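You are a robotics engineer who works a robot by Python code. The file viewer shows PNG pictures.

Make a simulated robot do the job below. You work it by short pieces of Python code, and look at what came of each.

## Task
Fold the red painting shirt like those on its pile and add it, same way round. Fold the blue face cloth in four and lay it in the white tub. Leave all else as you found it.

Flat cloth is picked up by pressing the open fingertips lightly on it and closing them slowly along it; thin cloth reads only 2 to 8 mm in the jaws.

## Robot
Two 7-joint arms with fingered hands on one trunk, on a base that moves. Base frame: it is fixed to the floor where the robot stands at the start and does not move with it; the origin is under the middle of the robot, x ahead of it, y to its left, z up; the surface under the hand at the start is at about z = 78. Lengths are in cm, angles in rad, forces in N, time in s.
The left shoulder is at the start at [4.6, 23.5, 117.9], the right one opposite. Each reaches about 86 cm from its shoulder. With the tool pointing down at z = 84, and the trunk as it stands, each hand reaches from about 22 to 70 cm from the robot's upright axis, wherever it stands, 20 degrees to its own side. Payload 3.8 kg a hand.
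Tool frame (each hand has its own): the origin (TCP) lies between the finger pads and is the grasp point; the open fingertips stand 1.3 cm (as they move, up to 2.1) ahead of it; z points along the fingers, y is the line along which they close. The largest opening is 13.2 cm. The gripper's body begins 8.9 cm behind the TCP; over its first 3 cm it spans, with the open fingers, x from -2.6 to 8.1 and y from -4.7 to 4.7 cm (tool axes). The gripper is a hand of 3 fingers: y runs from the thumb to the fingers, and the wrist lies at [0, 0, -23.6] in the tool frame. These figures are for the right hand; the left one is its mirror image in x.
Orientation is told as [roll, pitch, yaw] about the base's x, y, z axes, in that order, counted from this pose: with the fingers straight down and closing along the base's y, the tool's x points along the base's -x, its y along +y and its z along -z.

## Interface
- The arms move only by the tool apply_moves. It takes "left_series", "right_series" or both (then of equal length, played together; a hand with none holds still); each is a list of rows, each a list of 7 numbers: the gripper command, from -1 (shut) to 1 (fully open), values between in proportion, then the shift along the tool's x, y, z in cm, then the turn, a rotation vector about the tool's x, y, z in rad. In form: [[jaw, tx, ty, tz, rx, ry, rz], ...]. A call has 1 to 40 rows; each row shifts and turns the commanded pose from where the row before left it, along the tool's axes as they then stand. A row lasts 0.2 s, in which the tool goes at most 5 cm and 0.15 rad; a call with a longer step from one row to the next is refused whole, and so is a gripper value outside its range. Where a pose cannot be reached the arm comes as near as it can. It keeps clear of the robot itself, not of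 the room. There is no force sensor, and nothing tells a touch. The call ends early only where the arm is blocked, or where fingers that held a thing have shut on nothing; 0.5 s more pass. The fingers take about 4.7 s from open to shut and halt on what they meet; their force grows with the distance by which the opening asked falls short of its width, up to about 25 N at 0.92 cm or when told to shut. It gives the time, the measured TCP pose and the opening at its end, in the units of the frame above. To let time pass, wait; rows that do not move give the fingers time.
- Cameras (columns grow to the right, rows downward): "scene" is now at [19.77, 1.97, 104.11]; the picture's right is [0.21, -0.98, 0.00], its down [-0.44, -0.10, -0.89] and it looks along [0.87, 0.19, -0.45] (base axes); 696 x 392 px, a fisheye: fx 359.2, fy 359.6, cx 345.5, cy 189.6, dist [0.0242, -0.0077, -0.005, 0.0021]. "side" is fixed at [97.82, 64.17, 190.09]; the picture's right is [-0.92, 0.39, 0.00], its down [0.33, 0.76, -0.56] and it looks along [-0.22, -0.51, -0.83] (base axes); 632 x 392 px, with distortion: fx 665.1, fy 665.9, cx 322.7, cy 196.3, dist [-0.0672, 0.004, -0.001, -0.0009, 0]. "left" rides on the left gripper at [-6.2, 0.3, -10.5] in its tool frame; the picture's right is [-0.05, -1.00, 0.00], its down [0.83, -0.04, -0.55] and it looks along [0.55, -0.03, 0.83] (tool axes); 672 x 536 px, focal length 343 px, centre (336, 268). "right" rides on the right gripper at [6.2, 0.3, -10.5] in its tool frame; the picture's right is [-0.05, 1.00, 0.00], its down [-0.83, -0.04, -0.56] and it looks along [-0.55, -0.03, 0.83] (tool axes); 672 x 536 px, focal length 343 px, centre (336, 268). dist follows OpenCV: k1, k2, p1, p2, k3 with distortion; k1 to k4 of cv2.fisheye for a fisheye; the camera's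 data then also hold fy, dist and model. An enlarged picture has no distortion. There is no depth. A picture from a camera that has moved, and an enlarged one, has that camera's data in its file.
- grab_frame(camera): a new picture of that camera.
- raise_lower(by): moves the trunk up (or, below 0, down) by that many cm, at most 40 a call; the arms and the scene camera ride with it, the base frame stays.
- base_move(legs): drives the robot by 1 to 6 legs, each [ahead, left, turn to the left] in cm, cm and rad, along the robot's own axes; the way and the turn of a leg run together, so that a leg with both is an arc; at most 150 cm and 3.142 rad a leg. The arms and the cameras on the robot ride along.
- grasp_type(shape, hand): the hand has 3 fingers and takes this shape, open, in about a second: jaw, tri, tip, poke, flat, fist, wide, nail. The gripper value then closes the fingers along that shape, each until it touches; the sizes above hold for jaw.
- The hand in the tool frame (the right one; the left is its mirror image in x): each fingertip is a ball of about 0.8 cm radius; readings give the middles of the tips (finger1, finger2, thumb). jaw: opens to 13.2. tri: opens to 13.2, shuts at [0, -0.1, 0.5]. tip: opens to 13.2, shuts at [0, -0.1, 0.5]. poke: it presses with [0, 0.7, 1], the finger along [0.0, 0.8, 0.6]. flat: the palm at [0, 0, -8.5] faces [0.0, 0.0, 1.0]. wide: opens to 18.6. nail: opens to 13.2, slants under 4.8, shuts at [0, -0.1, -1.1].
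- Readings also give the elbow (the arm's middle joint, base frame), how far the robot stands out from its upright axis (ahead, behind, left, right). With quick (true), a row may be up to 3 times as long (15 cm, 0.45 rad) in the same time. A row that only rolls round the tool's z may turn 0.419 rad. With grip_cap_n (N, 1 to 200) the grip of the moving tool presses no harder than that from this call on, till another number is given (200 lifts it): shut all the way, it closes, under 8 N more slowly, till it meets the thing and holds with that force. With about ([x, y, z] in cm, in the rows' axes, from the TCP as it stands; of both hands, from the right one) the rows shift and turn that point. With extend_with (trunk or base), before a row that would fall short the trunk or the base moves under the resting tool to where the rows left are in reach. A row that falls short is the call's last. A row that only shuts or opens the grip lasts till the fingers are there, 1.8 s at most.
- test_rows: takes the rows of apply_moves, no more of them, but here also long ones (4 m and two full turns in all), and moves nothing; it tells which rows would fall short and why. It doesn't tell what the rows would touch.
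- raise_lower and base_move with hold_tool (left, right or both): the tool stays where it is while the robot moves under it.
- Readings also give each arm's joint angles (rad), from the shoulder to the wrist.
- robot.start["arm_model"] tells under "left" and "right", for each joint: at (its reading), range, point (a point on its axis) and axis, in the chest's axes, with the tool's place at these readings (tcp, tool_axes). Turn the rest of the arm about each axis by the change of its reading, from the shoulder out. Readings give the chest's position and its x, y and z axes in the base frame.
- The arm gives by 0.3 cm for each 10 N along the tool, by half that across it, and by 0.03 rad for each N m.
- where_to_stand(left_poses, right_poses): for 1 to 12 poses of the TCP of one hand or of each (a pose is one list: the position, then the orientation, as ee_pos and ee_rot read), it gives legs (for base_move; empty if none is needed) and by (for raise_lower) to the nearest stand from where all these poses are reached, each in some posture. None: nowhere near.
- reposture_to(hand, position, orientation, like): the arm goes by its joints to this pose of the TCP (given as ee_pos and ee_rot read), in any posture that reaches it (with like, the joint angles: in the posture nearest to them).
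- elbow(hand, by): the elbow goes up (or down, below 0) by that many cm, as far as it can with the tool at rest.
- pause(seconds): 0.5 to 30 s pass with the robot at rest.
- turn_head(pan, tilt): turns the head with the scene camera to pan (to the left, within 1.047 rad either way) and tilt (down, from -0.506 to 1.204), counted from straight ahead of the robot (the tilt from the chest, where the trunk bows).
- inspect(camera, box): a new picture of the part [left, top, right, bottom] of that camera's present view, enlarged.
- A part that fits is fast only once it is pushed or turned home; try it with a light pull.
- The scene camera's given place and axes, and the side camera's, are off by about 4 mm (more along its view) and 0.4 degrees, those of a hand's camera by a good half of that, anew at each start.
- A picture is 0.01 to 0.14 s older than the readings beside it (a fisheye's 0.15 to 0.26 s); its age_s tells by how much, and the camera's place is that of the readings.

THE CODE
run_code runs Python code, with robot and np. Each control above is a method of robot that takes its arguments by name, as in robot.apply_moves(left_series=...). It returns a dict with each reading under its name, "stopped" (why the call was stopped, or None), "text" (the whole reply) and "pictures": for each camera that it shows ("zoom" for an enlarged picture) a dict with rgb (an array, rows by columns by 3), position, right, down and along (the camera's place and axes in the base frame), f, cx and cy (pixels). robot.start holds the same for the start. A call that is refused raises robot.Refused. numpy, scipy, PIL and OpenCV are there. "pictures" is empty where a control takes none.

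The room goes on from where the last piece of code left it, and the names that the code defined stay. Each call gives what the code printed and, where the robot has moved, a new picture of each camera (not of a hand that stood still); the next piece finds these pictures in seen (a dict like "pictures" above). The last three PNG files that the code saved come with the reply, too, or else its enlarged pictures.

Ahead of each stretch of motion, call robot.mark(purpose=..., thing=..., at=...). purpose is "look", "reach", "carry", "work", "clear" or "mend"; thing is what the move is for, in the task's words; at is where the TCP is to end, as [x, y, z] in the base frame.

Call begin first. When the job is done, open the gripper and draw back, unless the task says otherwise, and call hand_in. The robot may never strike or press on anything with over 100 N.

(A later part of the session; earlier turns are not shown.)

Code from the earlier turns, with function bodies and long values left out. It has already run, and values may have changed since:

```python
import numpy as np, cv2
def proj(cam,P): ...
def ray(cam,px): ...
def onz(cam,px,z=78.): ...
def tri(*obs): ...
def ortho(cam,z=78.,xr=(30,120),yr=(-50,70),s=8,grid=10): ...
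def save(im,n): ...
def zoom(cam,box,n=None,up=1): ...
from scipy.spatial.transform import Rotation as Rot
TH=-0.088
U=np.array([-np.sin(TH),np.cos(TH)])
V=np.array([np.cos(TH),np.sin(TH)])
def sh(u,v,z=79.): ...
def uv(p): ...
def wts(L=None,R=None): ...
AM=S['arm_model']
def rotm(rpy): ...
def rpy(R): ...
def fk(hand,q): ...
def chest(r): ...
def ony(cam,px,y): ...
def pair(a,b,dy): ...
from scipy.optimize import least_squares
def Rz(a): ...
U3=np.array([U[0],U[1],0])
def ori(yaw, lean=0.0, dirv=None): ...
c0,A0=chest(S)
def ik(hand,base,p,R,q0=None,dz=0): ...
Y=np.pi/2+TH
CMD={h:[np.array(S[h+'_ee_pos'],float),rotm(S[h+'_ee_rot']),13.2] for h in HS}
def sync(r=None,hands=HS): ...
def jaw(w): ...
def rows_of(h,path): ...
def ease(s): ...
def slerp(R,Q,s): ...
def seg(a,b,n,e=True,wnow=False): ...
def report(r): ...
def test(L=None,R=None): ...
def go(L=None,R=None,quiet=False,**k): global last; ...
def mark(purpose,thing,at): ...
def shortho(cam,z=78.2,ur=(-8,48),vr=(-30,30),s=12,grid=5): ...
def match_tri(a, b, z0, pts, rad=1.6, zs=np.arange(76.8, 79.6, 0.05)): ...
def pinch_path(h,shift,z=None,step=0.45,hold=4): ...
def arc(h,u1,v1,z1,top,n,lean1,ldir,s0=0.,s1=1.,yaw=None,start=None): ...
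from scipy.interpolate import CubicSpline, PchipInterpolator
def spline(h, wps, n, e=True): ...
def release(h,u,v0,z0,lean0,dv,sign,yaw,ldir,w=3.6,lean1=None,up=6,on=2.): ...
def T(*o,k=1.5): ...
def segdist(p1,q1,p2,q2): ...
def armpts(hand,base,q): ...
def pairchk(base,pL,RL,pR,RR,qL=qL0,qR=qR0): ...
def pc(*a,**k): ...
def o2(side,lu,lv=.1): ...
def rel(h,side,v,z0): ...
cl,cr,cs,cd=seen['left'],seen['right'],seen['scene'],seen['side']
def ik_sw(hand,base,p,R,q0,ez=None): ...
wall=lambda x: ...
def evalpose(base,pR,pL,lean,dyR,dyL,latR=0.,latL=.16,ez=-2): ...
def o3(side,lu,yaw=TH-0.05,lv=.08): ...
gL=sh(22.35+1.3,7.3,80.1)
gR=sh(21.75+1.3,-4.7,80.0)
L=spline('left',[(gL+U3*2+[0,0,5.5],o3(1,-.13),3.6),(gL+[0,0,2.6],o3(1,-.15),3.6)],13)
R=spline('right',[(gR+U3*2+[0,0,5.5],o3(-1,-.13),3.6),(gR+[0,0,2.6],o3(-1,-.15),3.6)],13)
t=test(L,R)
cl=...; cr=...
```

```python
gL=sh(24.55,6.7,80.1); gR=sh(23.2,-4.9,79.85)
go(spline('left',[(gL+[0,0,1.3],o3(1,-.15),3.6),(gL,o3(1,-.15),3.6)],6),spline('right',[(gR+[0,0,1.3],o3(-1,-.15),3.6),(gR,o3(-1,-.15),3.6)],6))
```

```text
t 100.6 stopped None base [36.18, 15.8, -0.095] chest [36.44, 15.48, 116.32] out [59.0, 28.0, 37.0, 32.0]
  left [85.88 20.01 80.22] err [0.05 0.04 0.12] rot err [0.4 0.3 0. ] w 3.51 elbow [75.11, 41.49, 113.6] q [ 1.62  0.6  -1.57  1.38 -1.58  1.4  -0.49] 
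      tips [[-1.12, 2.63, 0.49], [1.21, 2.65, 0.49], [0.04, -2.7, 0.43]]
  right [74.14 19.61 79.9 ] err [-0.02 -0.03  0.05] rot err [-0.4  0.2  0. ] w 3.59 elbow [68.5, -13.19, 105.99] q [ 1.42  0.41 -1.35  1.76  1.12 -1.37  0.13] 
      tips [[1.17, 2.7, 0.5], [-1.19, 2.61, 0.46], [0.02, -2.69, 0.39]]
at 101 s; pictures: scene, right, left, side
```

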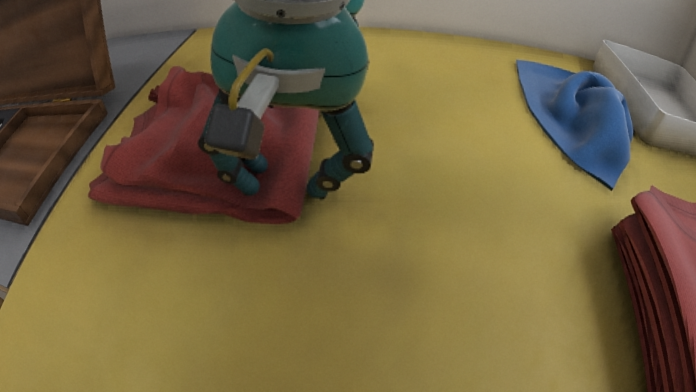

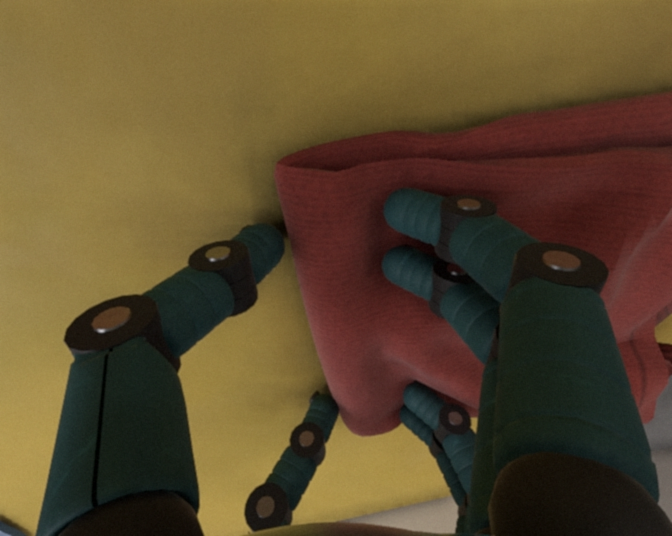

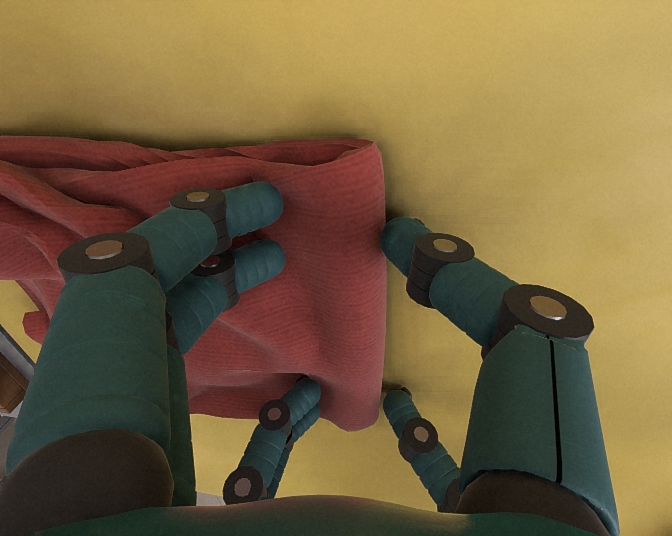

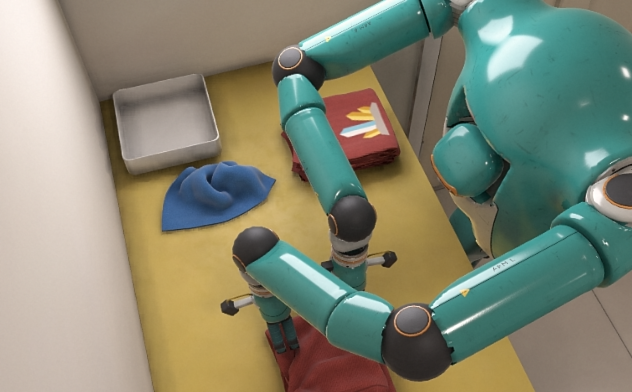

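```python
mark('work','red painting shirt',gL+U3*1.2)
go(pinch_path('left',U3*1.2,80.12),pinch_path('right',U3*1.2,79.83))
za=zoom('right',[240,120,440,300],'a.png',1.2); zb=zoom('left',[240,110,440,290],'b.png',1.2)
```

```text
t 103.2 stopped None base [36.18, 15.8, -0.095] chest [36.42, 15.47, 116.32] out [59.0, 28.0, 38.0, 32.0]
  left [85.92 21.11 80.29] err [-0.02 -0.05  0.17] rot err [ 0.1  0.4 -0.1] w 1.33 elbow [75.01, 42.5, 113.82] q [ 1.62  0.63 -1.57  1.4  -1.59  1.39 -0.5 ] 
      tips [[-1.2, 1.1, 0.27], [1.16, 1.13, 0.43], [-0.02, -0.87, 0.12]]
  right [74.23 20.86 79.91] err [-0.03  0.02  0.08] rot err [-0.4  0.2  0. ] w 1.36 elbow [68.71, -11.99, 105.9] q [ 1.43  0.37 -1.35  1.73  1.12 -1.38  0.13] 
      tips [[1.19, 1.11, 0.29], [-1.26, 1.12, 0.27], [-0.09, -0.86, 0.13]]
at 103 s; pictures: scene, right, left, side, a.png, b.png
```

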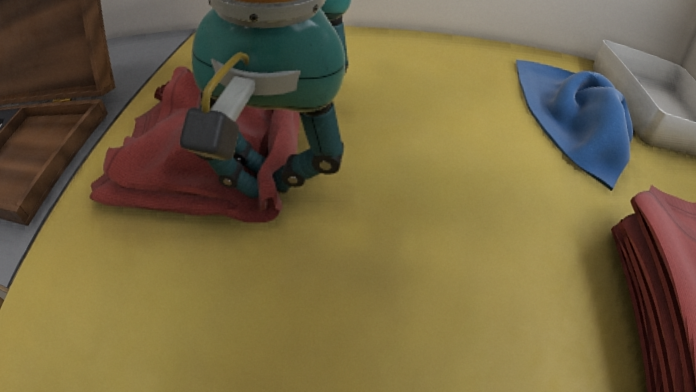

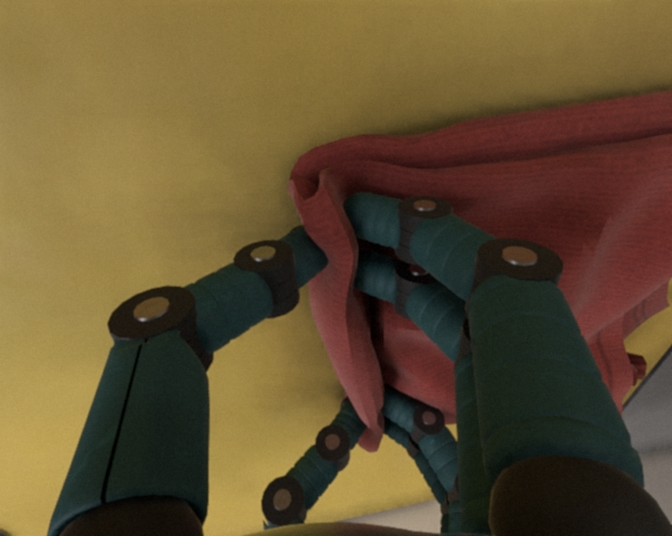

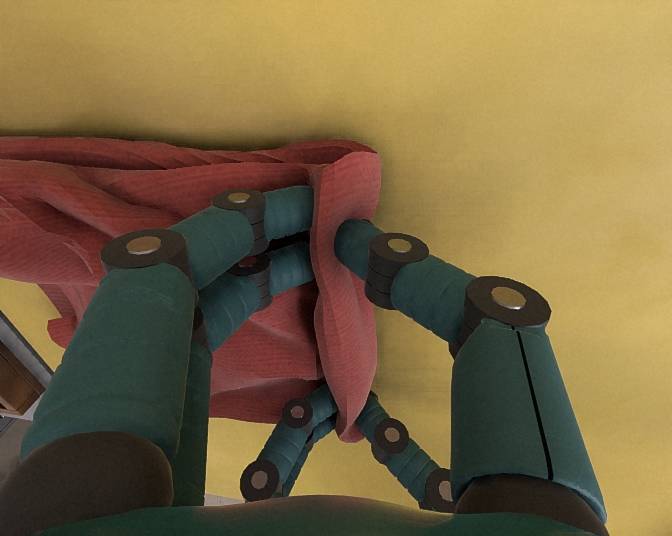

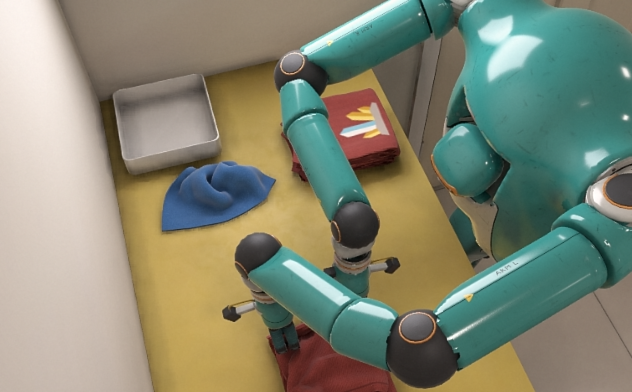

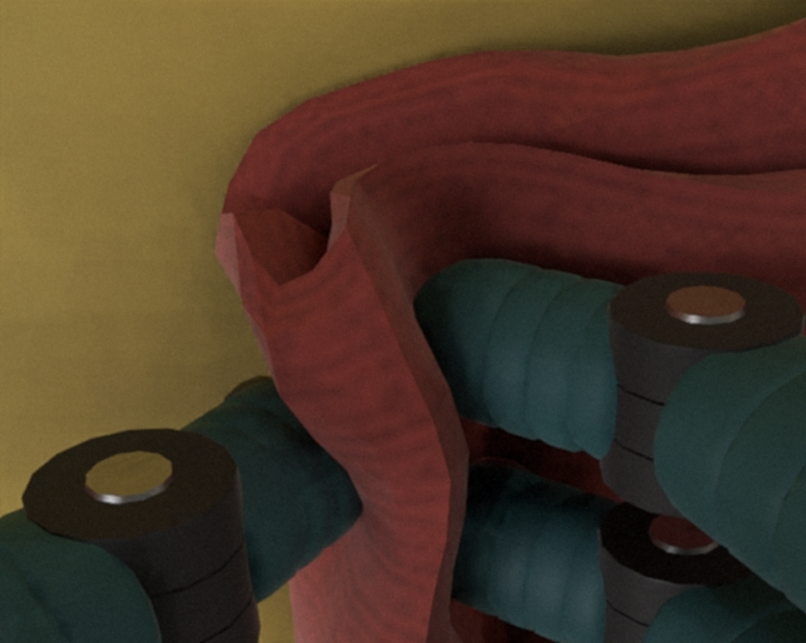

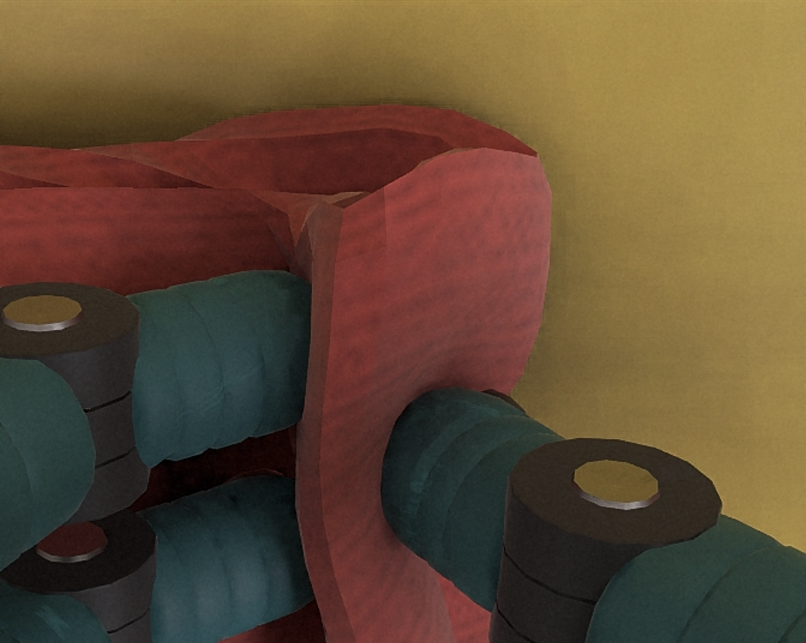

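```python
mark('carry','red painting shirt',sh(22,6,105))
L=spline('left',[(sh(26.3,6.8,88),o3(1,-.1),0),(sh(25.5,6.8,98),o3(1,0),0),(sh(22.6,6.8,105),o3(1,0),0)],20)
R=spline('right',[(sh(25.2,-5.1,88),o3(-1,-.1),0),(sh(24.6,-5.1,98),o3(-1,0),0),(sh(21.9,-5.1,105),o3(-1,0),0)],20)
t=test(L,R)
if 'every row' in t['text']:
    go(L,R)
```

```text
every row is in reach
left fingertips at the last pose, as now bent (base frame): [[87.1, 19.0, 104.7], [84.7, 19.3, 104.8], [85.7, 17.2, 105.0]]
right fingertips at the last pose, as now bent (base frame): [[72.8, 19.6, 104.6], [75.1, 19.3, 104.8], [73.7, 17.5, 104.9]]
t 107.8 stopped None base [36.18, 15.8, -0.093] chest [36.44, 15.49, 116.31] out [59.0, 28.0, 39.0, 31.0]
  left [ 85.77  18.09 105.06] err [0.01 0.08 0.06] rot err [ 0.4 -0.3 -0.3] w 1.21 elbow [73.79, 44.31, 126.21] q [ 1.95  0.79 -1.34  1.46 -1.25  1.67 -0.52] 
      tips [[-1.16, 1.13, 0.45], [1.16, 1.13, 0.43], [-0.04, -0.94, 0.09]]
  right [ 73.82  18.36 105.05] err [-0.02 -0.    0.05] rot err [-0.2 -0.1  0.1] w 1.29 elbow [70.3, -10.88, 124.1] q [ 1.94  0.49 -1.14  1.76  1.7  -1.71  0.17] 
      tips [[1.19, 1.11, 0.29], [-1.26, 1.12, 0.27], [-0.09, -0.86, 0.13]]
at 108 s; pictures: scene, right, left, side
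```

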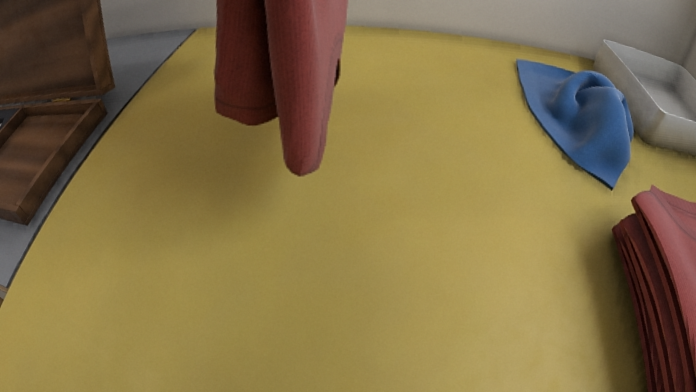

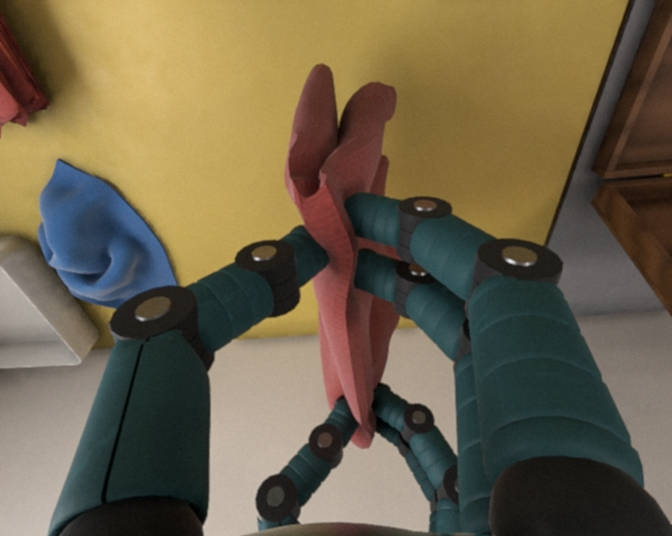

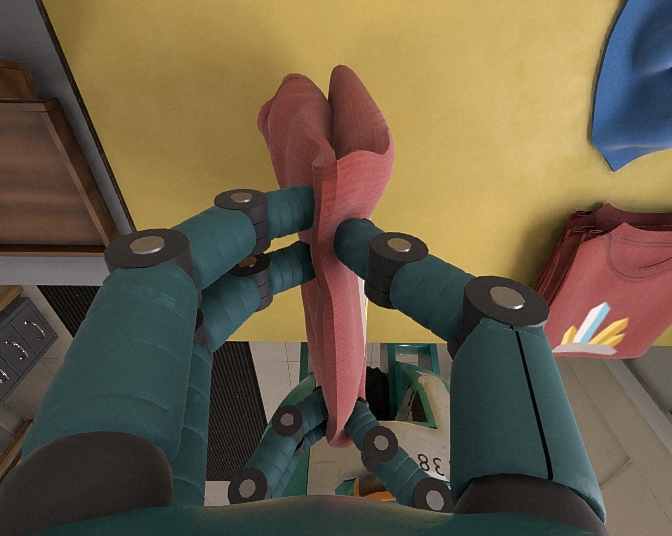

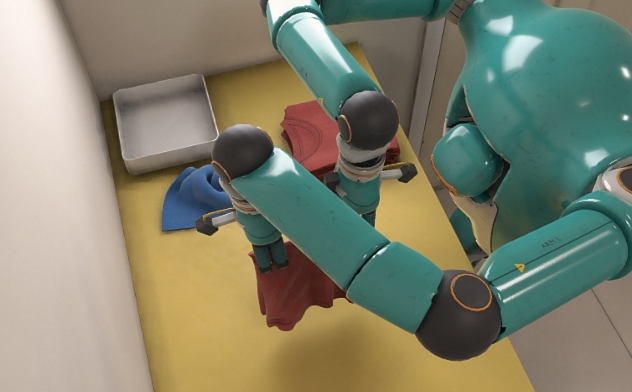

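```python
cl,cr,cs,cd=seen['left'],seen['right'],seen['scene'],seen['side']
print('near shoulder',T((cs,(301,175)),(cr,(320,66)),k=1),'near hem',T((cs,(255,124)),(cr,(378,83)),k=1))
print('top',T((cr,(352,245)),(cl,(335,445)),k=1))
za=zoom('scene',[190,0,380,190],'a.png',1.3); zb=zoom('side',[230,230,370,340],'b.png',1.6)
```

```text
near shoulder (array([20.97, -7.84, 83.48]), [0.09, 0.09]) near hem (array([24.7 , -6.44, 86.34]), [0.72, 0.72])
top (array([ 22.64,  -5.84, 106.06]), [0.12, 0.12])
at 109 s; pictures: a.png, b.png
```

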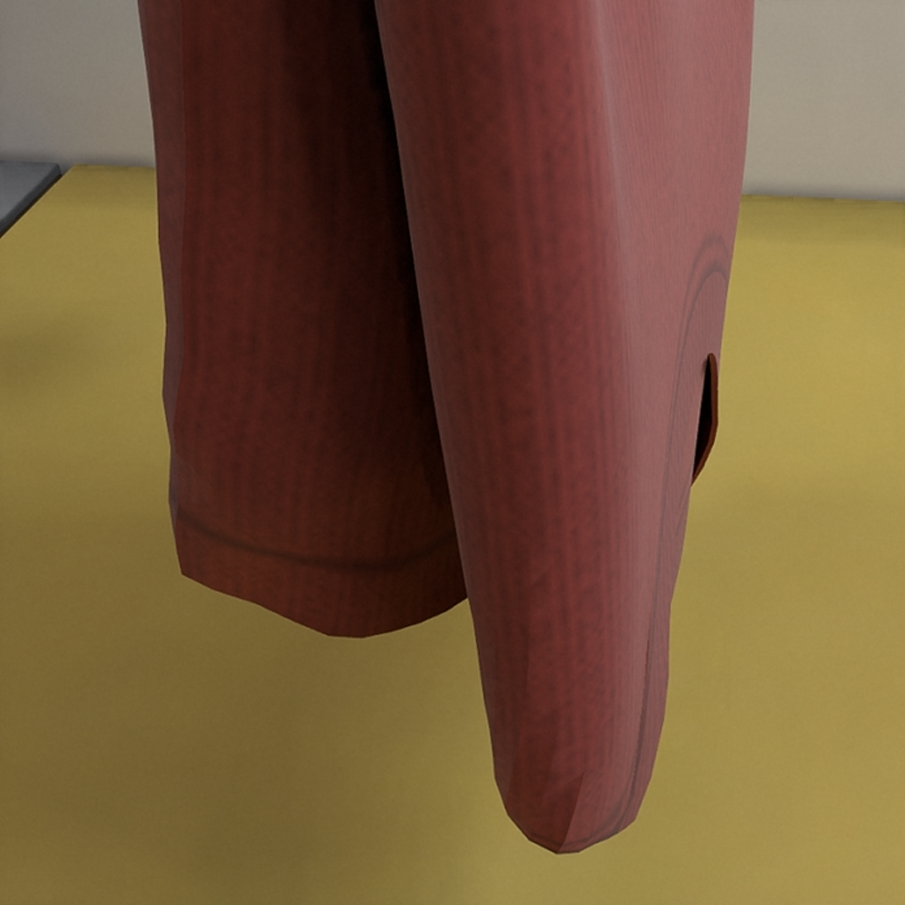

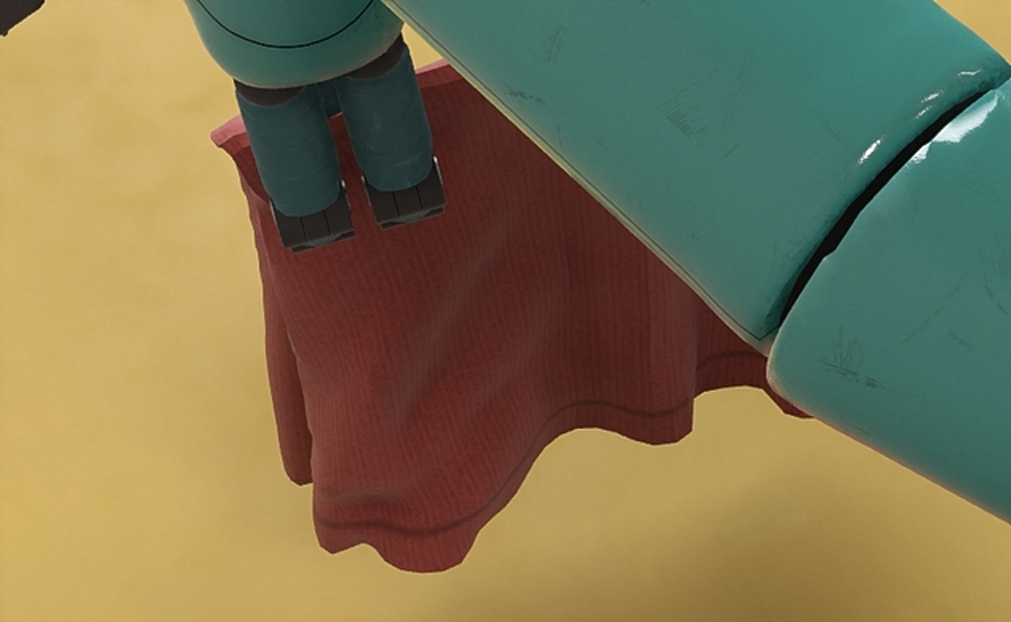

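```python
def pair(c,yaw,half,lean=0.,latL=.08,latR=.08,dyR=0.,dyL=0.,wL=0.,wR=0.):
    # c centre; yaw of the tools; left hand lies along +x of yaw; lean>0 leans the bodies toward the fingers' side
    ax=np.array([np.cos(yaw),np.sin(yaw),0]); fy=np.array([-np.sin(yaw),np.cos(yaw),0]); c=np.array(c,float)
    dl=ax*latL+fy*lean+1e-9; dr=-ax*latR+fy*lean+1e-9
    return (c+ax*half,ori(yaw+dyL,np.linalg.norm(dl),dl),wL),(c-ax*half,ori(yaw+dyR,np.linalg.norm(dr),dr),wR)
def pairpath(keys,n,**kw):
    # keys: rows of [x,y,z,yaw,half,lean,latL,latR]
    K=np.array(keys,float); d=np.linalg.norm(np.diff(K[:,:3],axis=0),axis=1)+14*np.abs(np.diff(K[:,3]))+10*np.abs(np.diff(K[:,5]))+1e-3
    t=np.r_[0,np.cumsum(d)]/d.sum(); f=PchipInterpolator(t,K); L=[];R=[]
    for i in range(1,n+1):
        s=i/n; k=f(0.7*ease(s)+0.3*s); a,b=pair(k[:3],k[3],k[4],k[5],k[6],k[7],**kw); L.append(a); R.append(b)
    return L,R
cc=(CMD['left'][0]+CMD['right'][0])/2; half=np.linalg.norm(CMD['left'][0]-CMD['right'][0])/2
k0=[*cc,TH-.05,half,0,.08,.08]
k1=[*sh(15,21.5,103.5),Y,half,0.05,.08,.08]
L,R=pairpath([k0,k1],24)
K=[k1,[*sh(15,18,100.5),Y,half,.1,.08,.08],[*sh(15,5,90),Y,half,.3,.08,.08],[*sh(15,-4,81.3),Y,half,.45,.08,.08]]
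L2,R2=pairpath(K,26)
t=test(L,R)
if 'every row' in t['text']:
    mark('carry','red painting shirt',L2[-1][0])
    go(L,R)
    t=test(L2,R2)
```

```text
every row is in reach
left fingertips at the last pose, as now bent (base frame): [[99.3, 16.3, 103.0], [99.1, 14.0, 103.2], [101.2, 15.0, 103.5]]
right fingertips at the last pose, as now bent (base frame): [[98.0, 2.1, 103.1], [98.2, 4.5, 103.3], [100.1, 3.1, 103.5]]
t 114.2 stopped None base [36.18, 15.8, -0.095] chest [36.49, 15.49, 116.27] out [69.0, 28.0, 30.0, 31.0]
  left [100.27  15.11 103.53] err [0.01 0.02 0.03] rot err [ 0.3 -0.4 -0.3] w 1.01 elbow [74.5, 33.81, 124.19] q [ 1.98  0.46 -1.46  0.65 -1.29  1.55  0.6 ] 
      tips [[-1.22, 0.94, 0.36], [1.2, 0.97, 0.38], [0.01, -0.76, 0.09]]
  right [ 99.14   3.22 103.49] err [-0.07  0.   -0.01] rot err [-0.  -0.1  0. ] w 1.05 elbow [70.72, -10.2, 121.79] q [ 1.88  0.45 -1.14  0.65  1.55 -1.67 -2.54] 
      tips [[1.24, 0.99, 0.35], [-1.25, 0.86, 0.45], [-0.09, -0.86, 0.13]]
every row is in reach
left fingertips at the last pose, as now bent (base frame): [[74.3, 18.6, 80.5], [74.0, 16.2, 80.7], [75.6, 17.3, 81.7]]
right fingertips at the last pose, as now bent (base frame): [[73.0, 4.4, 80.5], [73.2, 6.8, 80.7], [74.6, 5.4, 81.7]]
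at 114 s; pictures: scene, right, left, side
```

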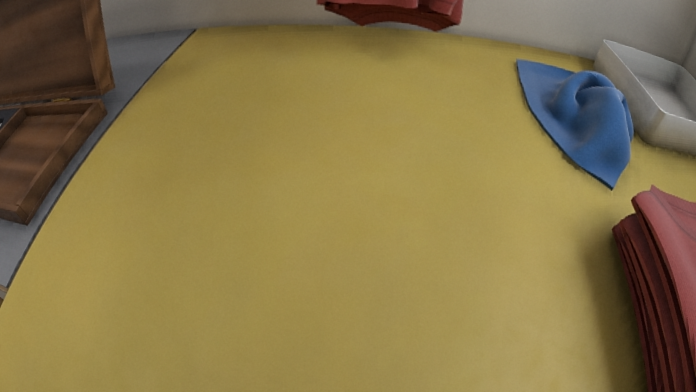

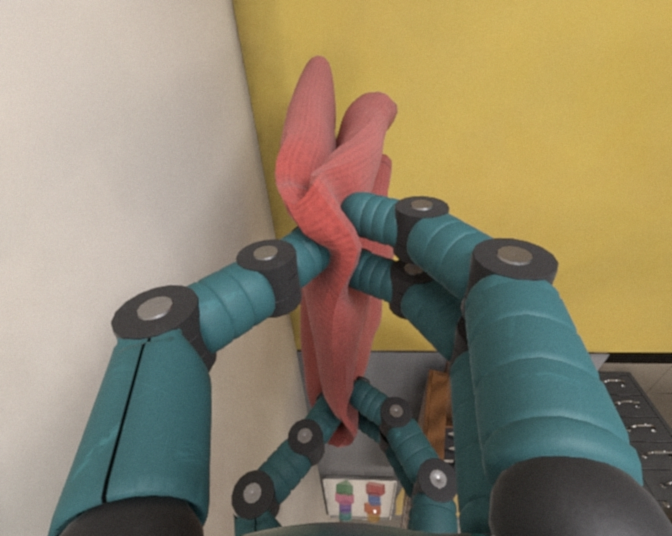

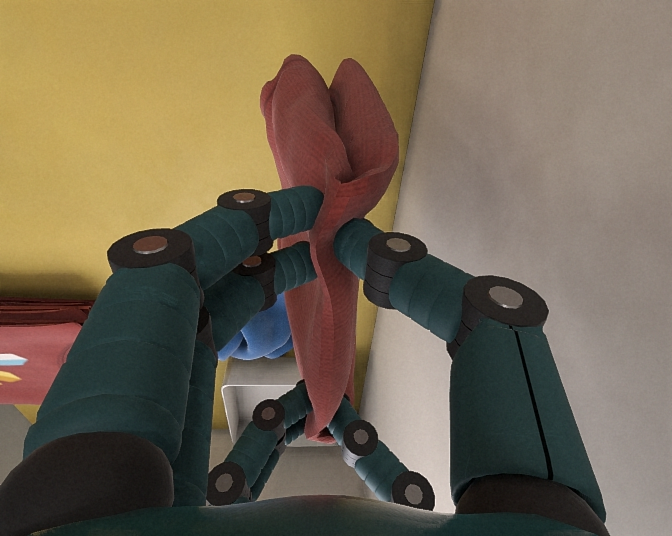

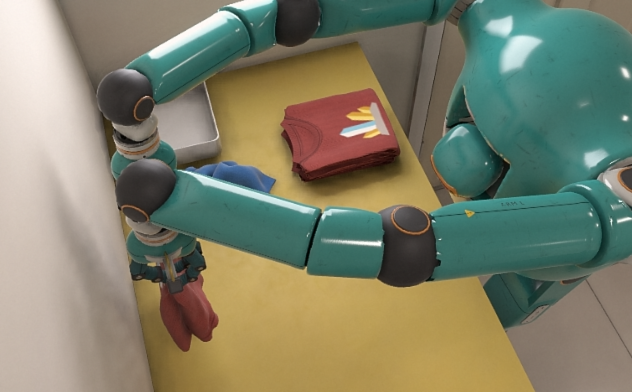

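```python
go(L2,R2)
save(shortho(robot.grab_frame(camera='side')['pictures']['side'],z=79.5,ur=(-5,35),vr=(-15,30),s=20),'a.png')
```

```text
t 123.6 stopped None base [36.18, 15.8, -0.093] chest [36.46, 15.49, 116.31] out [43.0, 28.0, 40.0, 44.0]
  left [74.88 17.33 81.44] err [ 0.02 -0.    0.14] rot err [ 0.4  0.  -0.1] w 0.97 elbow [74.8, 44.9, 115.79] q [ 1.68  0.72 -1.81  2.25 -2.41  1.29  2.13] 
      tips [[-1.14, 1.0, 0.36], [1.2, 0.97, 0.38], [-0.01, -0.83, 0.23]]
  right [73.79  5.49 81.32] err [-0.02  0.03  0.02] rot err [-0.2  0.1 -0.1] w 1.05 elbow [64.5, -25.0, 106.71] q [ 1.31  0.77 -1.45  2.27  0.65 -1.5  -1.32] 
      tips [[1.24, 0.99, 0.35], [-1.19, 0.89, 0.24], [-0.09, -0.86, 0.13]]
at 124 s; pictures: scene, right, left, side, a.png
```

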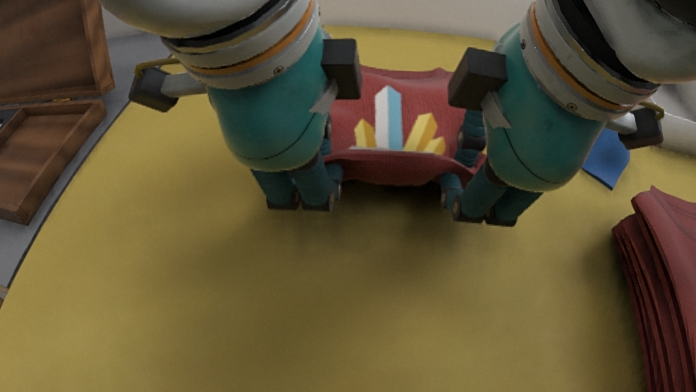

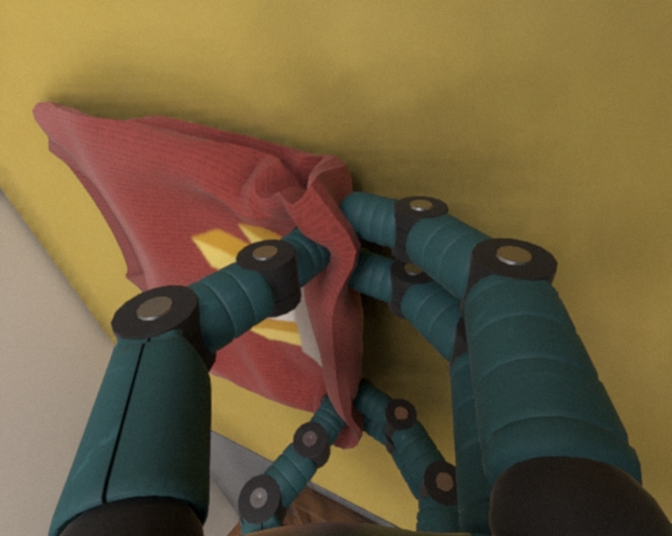

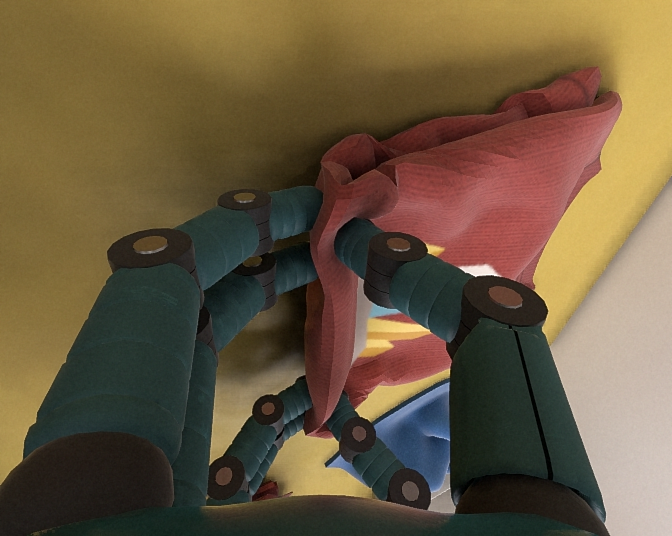

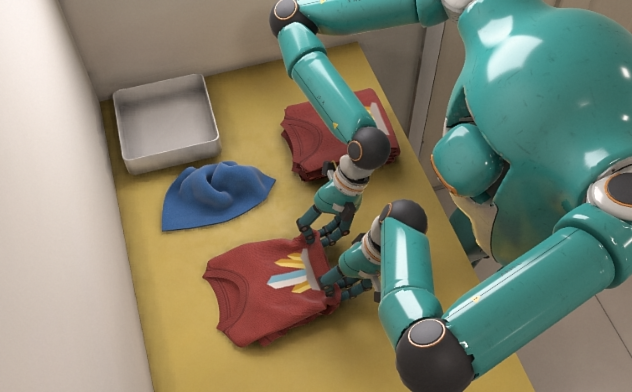

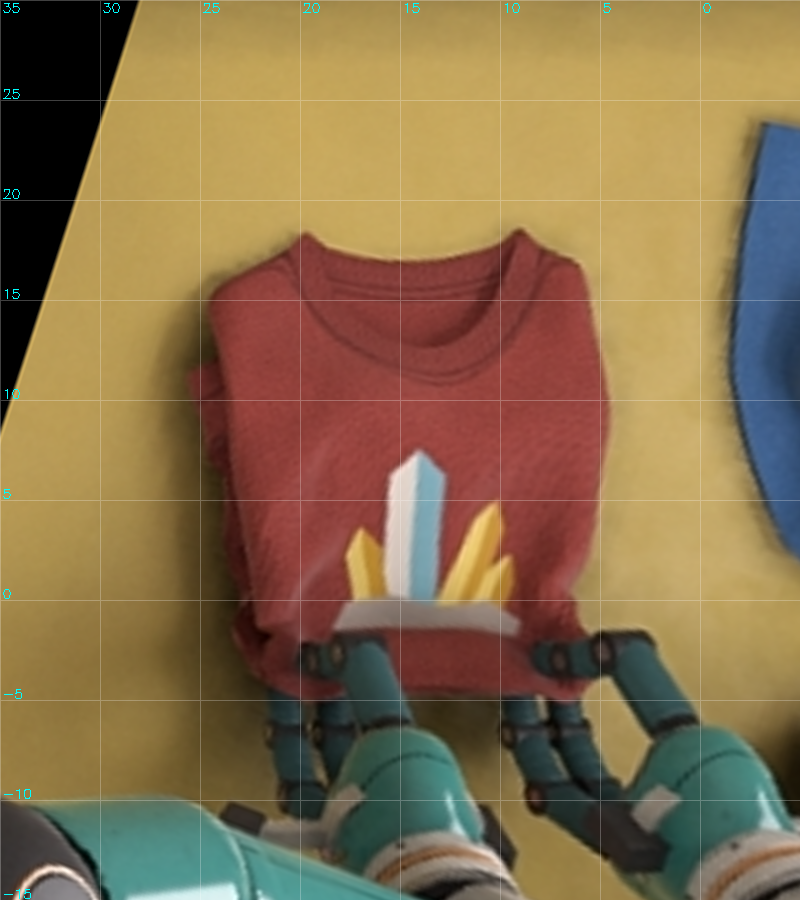

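```python
def pp(u,v,z,lean,w,half=5.95,latL=.08,latR=.08,yaw=Y,**k): return pair(sh(u,v,z),yaw,half,lean,latL,latR,wL=w,wR=w,**k)
a=pp(15,-6.2,81.3,.2,3.6); b=pp(15,-6.0,84.5,.12,5.8)
L=seg(CMD['left'],a[0],7,e=False); R=seg(CMD['right'],a[1],7,e=False)
L+=seg(L[-1],b[0],5); R+=seg(R[-1],b[1],5)
t=test(L,R)
if 'every row' in t['text']:
    mark('clear','red painting shirt',b[0][0])
    go(L,R)
    cd=robot.grab_frame(camera='side')['pictures']['side']
    save(shortho(cd,z=79.5,ur=(-5,35),vr=(-15,30),s=20),'a.png')
    za=zoom('side',[190,220,360,360],'b.png',1.6)
```

```text
every row is in reach
left fingertips at the last pose, as now bent (base frame): [[72.0, 18.8, 84.1], [71.8, 16.4, 84.2], [73.8, 17.4, 84.5]]
right fingertips at the last pose, as now bent (base frame): [[70.8, 4.6, 83.9], [71.0, 7.0, 84.2], [72.7, 5.6, 84.6]]
t 126.4 stopped None base [36.18, 15.8, -0.093] chest [36.44, 15.48, 116.33] out [43.0, 28.0, 41.0, 44.0]
  left [72.85 17.5  84.63] err [-0.01  0.    0.13] rot err [ 0.1  0.1 -0.1] w 5.69 elbow [74.39, 46.6, 120.3] q [ 1.78  0.81 -1.72  2.16 -1.85  1.1   1.8 ] 
      tips [[-1.24, 3.58, 0.5], [1.21, 3.56, 0.51], [0.01, -3.75, 0.37]]
  right [71.81  5.69 84.58] err [-0.01  0.05  0.08] rot err [-0.  -0.5 -0.1] w 5.69 elbow [65.09, -25.6, 110.11] q [ 1.39  0.82 -1.3   2.18  1.17 -1.45 -1.49] 
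      tips [[1.19, 3.68, 0.47], [-1.26, 3.68, 0.5], [0.11, -3.77, 0.37]]
at 126 s; pictures: scene, right, left, side, a.png, b.png
```

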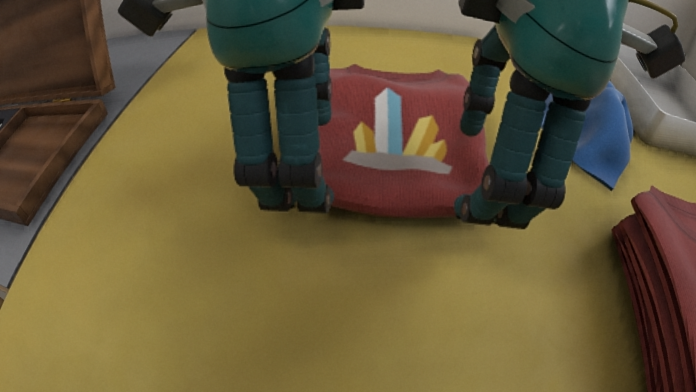

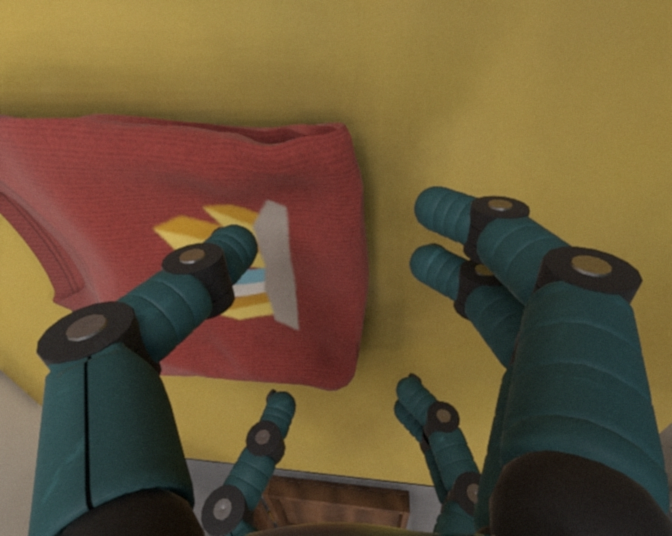

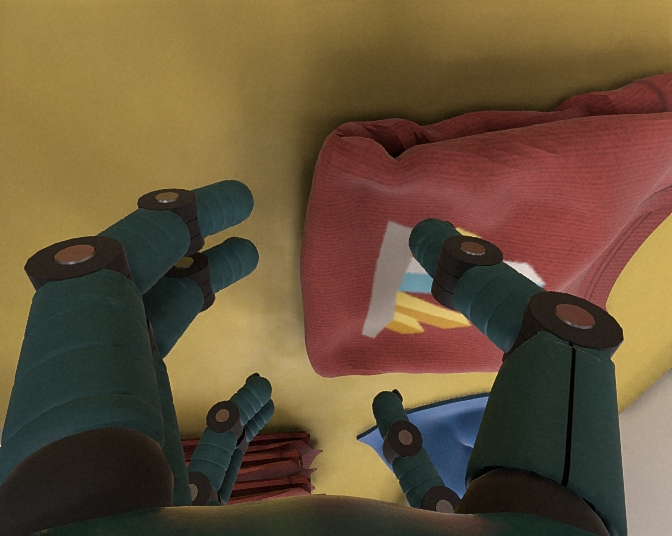

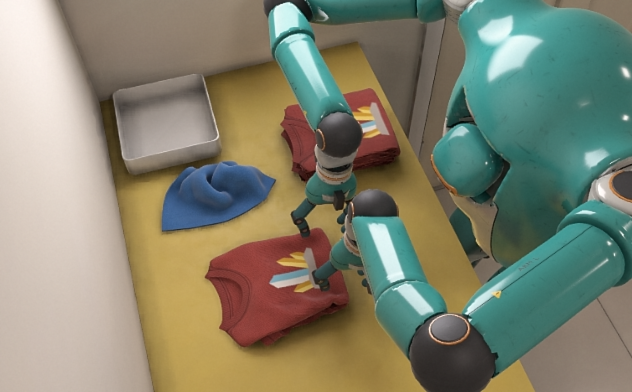

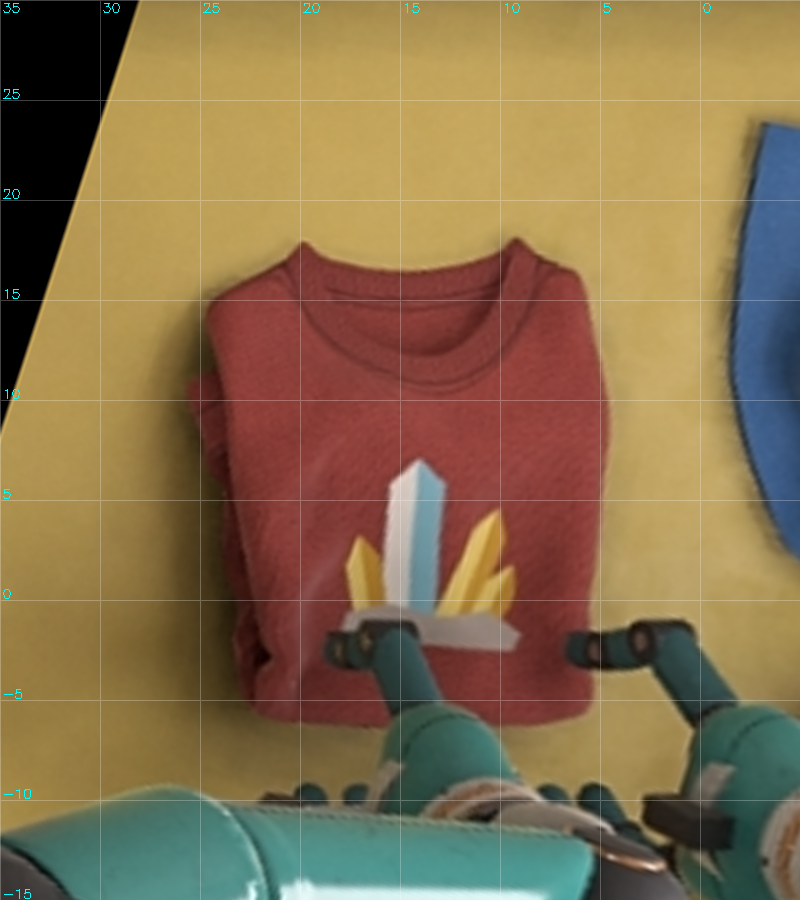

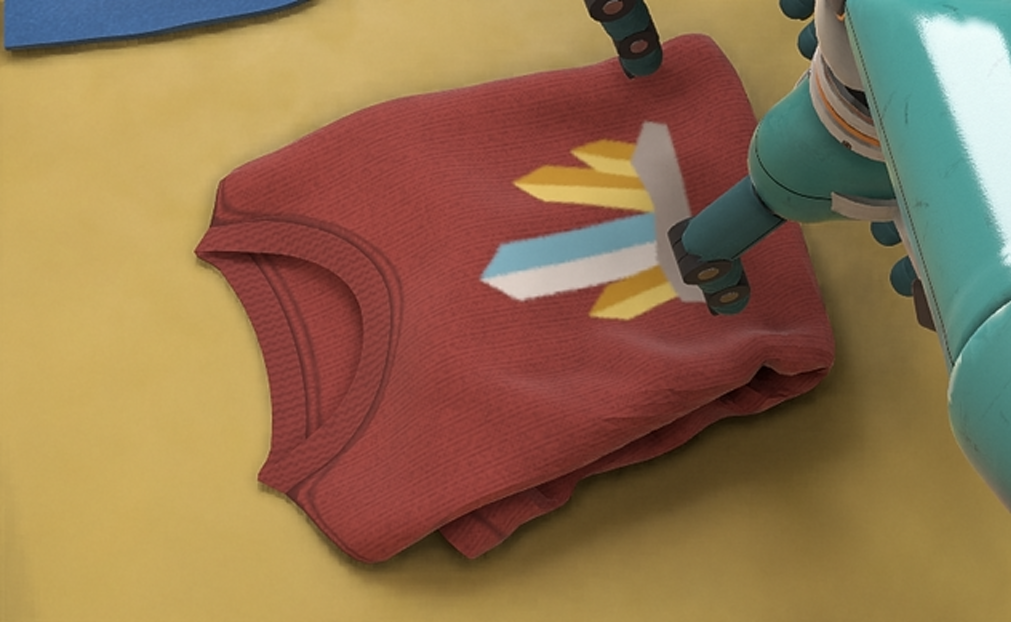

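```python
cl,cr,cs,cd=seen['left'],seen['right'],seen['scene'],seen['side']
print('print tip',T((cs,(387,88)),(za,(481/1.6,278/1.6)),k=1),'grey R',T((cs,(451,165)),(cr,(287,206)),(cl,(362,333)),k=1),'grey L',T((cs,(344,159)),(cr,(299,330)),(cl,(388,221)),k=1))
print('corner R',T((cr,(346,127)),(cl,(316,372)),k=1),'corner L',T((cl,(330,133)),(cr,(350,382)),k=1))
save(np.hstack([shortho(cl,z=79.3,ur=(14,30),vr=(-14,20),s=24),shortho(cr,z=79.3,ur=(0,16),vr=(-14,20),s=24)]),'a.png')
def evalpair(base,a,b,ez=-2):
    o={}
    for h,(p,R,_),q0 in (('left',a,[1.5,.7,-1.5,1.3,-1.4,1.3,.3]),('right',b,[1.5,.7,-1.35,1.5,1.4,-1.4,-2.2])):
        w=p-23.6*R[:,2]; e,q,el=ik_sw(h,base,p,R,np.array(q0),(w[2]+118)/2+ez); o[h]=(e,q,el,w)
    r,l=o['right'],o['left']
    return {k:round(float(v),2) for k,v in dict(e=r[0]+l[0],elR=r[1][3],elL=l[1][3],q7=r[1][6],gap=r[2][1]-7.5-wall(r[2][0]),d=segdist(r[2],r[3],l[2],l[3])).items()}
for base in [(17,23,-.72),(14,20,-.6),(12,20,-.55),(15,22,-.62)]:
  for dy in (0,-.2):
    print(base,dy)
    for v,z,l in [(-.5,105,.75),(-14,93.5,.45),(-23.9,86.6,.3),(-26.5,88,.1)]:
        print('    ',v,evalpair(base,*pp(-13.8,v,z,l,0,latL=.16,latR=0.,dyR=dy)))
```

```text
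print tip (array([15.06,  7.06, 81.23]), [0.1, 0.1]) grey R (array([ 9.95, -2.8 , 79.8 ]), [0.67, 0.07, 0.62]) grey L (array([18.89, -2.45, 79.8 ]), [0.38, 0.16, 0.42])
corner R (array([ 6.36, -6.02, 79.5 ]), [0.11, 0.11]) corner L (array([23.72, -5.78, 80.37]), [0.19, 0.19])
(17, 23, -0.72) 0
     -0.5 {'e': 0.35, 'elR': 0.86, 'elL': 1.42, 'q7': -2.97, 'gap': 15.12, 'd': 15.32}
     -14 {'e': 0.0, 'elR': 1.36, 'elL': 1.63, 'q7': -2.79, 'gap': 8.62, 'd': 15.54}
     -23.9 {'e': 0.0, 'elR': 1.64, 'elL': 1.72, 'q7': -2.69, 'gap': 5.73, 'd': 15.61}
     -26.5 {'e': 0.0, 'elR': 1.57, 'elL': 1.71, 'q7': -2.74, 'gap': 6.39, 'd': 15.66}
(17, 23, -0.72) -0.2
     -0.5 {'e': 0.0, 'elR': 0.82, 'elL': 1.42, 'q7': -2.84, 'gap': 15.57, 'd': 15.32}
     -14 {'e': 0.0, 'elR': 1.36, 'elL': 1.63, 'q7': -2.59, 'gap': 8.62, 'd': 15.54}
     -23.9 {'e': 0.0, 'elR': 1.64, 'elL': 1.72, 'q7': -2.49, 'gap': 5.73, 'd': 15.61}
     -26.5 {'e': 0.0, 'elR': 1.57, 'elL': 1.71, 'q7': -2.54, 'gap': 6.39, 'd': 15.66}
(14, 20, -0.6) 0
     -0.5 {'e': 0.0, 'elR': 0.94, 'elL': 1.32, 'q7': -2.88, 'gap': 11.61, 'd': 15.32}
     -14 {'e': 0.0, 'elR': 1.44, 'elL': 1.57, 'q7': -2.66, 'gap': 5.09, 'd': 15.54}
     -23.9 {'e': 0.0, 'elR': 1.72, 'elL': 1.69, 'q7': -2.56, 'gap': 2.12, 'd': 15.61}
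     -26.5 {'e': 0.0, 'elR': 1.64, 'elL': 1.67, 'q7': -2.61, 'gap': 2.82, 'd': 15.66}
(14, 20, -0.6) -0.2
     -0.5 {'e': 0.0, 'elR': 0.94, 'elL': 1.32, 'q7': -2.68, 'gap': 11.61, 'd': 15.32}
     -14 {'e': 0.0, 'elR': 1.44, 'elL': 1.57, 'q7': -2.46, 'gap': 5.09, 'd': 15.54}
     -23.9 {'e': 0.0, 'elR': 1.72, 'elL': 1.69, 'q7': -2.36, 'gap': 2.12, 'd': 15.61}
     -26.5 {'e': 0.0, 'elR': 1.64, 'elL': 1.67, 'q7': -2.41, 'gap': 2.82, 'd': 15.66}
(12, 20, -0.55) 0
     -0.5 {'e': 0.0, 'elR': 0.88, 'elL': 1.17, 'q7': -2.9, 'gap': 12.22, 'd': 15.32}
     -14 {'e': 0.0, 'elR': 1.4, 'elL': 1.47, 'q7': -2.67, 'gap': 5.21, 'd': 15.54}
     -23.9 {'e': 0.0, 'elR': 1.69, 'elL': 1.61, 'q7': -2.55, 'gap': 2.06, 'd': 15.61}
     -26.5 {'e': 0.0, 'elR': 1.61, 'elL': 1.58, 'q7': -2.61, 'gap': 2.81, 'd': 15.66}
(12, 20, -0.55) -0.2
     -0.5 {'e': 0.0, 'elR': 0.88, 'elL': 1.17, 'q7': -2.7, 'gap': 12.22, 'd': 15.32}
     -14 {'e': 0.0, 'elR': 1.4, 'elL': 1.47, 'q7': -2.47, 'gap': 5.21, 'd': 15.54}
     -23.9 {'e': 0.0, 'elR': 1.69, 'elL': 1.61, 'q7': -2.35, 'gap': 2.06, 'd': 15.61}
     -26.5 {'e': 0.0, 'elR': 1.61, 'elL': 1.58, 'q7': -2.41, 'gap': 2.81, 'd': 15.66}
(15, 22, -0.62) 0
     -0.5 {'e': 0.0, 'elR': 0.91, 'elL': 1.28, 'q7': -2.94, 'gap': 13.15, 'd': 15.32}
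     -14 {'e': 0.0, 'elR': 1.42, 'elL': 1.53, 'q7': -2.72, 'gap': 6.66, 'd': 15.54}
     -23.9 {'e': 0.0, 'elR': 1.69, 'elL': 1.64, 'q7': -2.62, 'gap': 3.8, 'd': 15.61}
     -26.5 {'e': 0.0, 'elR': 1.62, 'elL': 1.62, 'q7': -2.67, 'gap': 4.46, 'd': 15.66}
(15, 22, -0.62) -0.2
     -0.5 {'e': 0.0, 'elR': 0.91, 'elL': 1.28, 'q7': -2.74, 'gap': 13.15, 'd': 15.32}
     -14 {'e': 0.0, 'elR': 1.42, 'elL': 1.53, 'q7': -2.52, 'gap': 6.66, 'd': 15.54}
     -23.9 {'e': 0.0, 'elR': 1.69, 'elL': 1.64, 'q7': -2.42, 'gap': 3.8, 'd': 15.61}
     -26.5 {'e': 0.0, 'elR': 1.62, 'elL': 1.62, 'q7': -2.47, 'gap': 4.46, 'd': 15.66}
at 126 s; pictures: a.png
```

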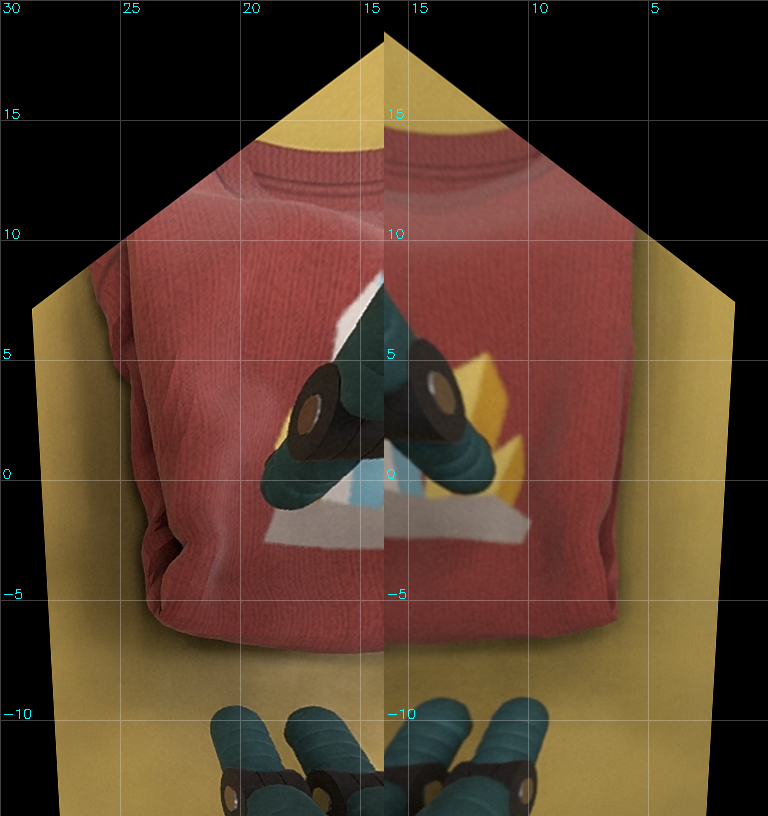

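```python
za=zoom('left',[420,30,672,280],'a.png',1.5); zb=zoom('right',[0,80,200,330],'b.png',1.5); zc=zoom('side',[215,290,300,355],'c.png',1.8)
```

```text
at 126 s; pictures: a.png, b.png, c.png
```

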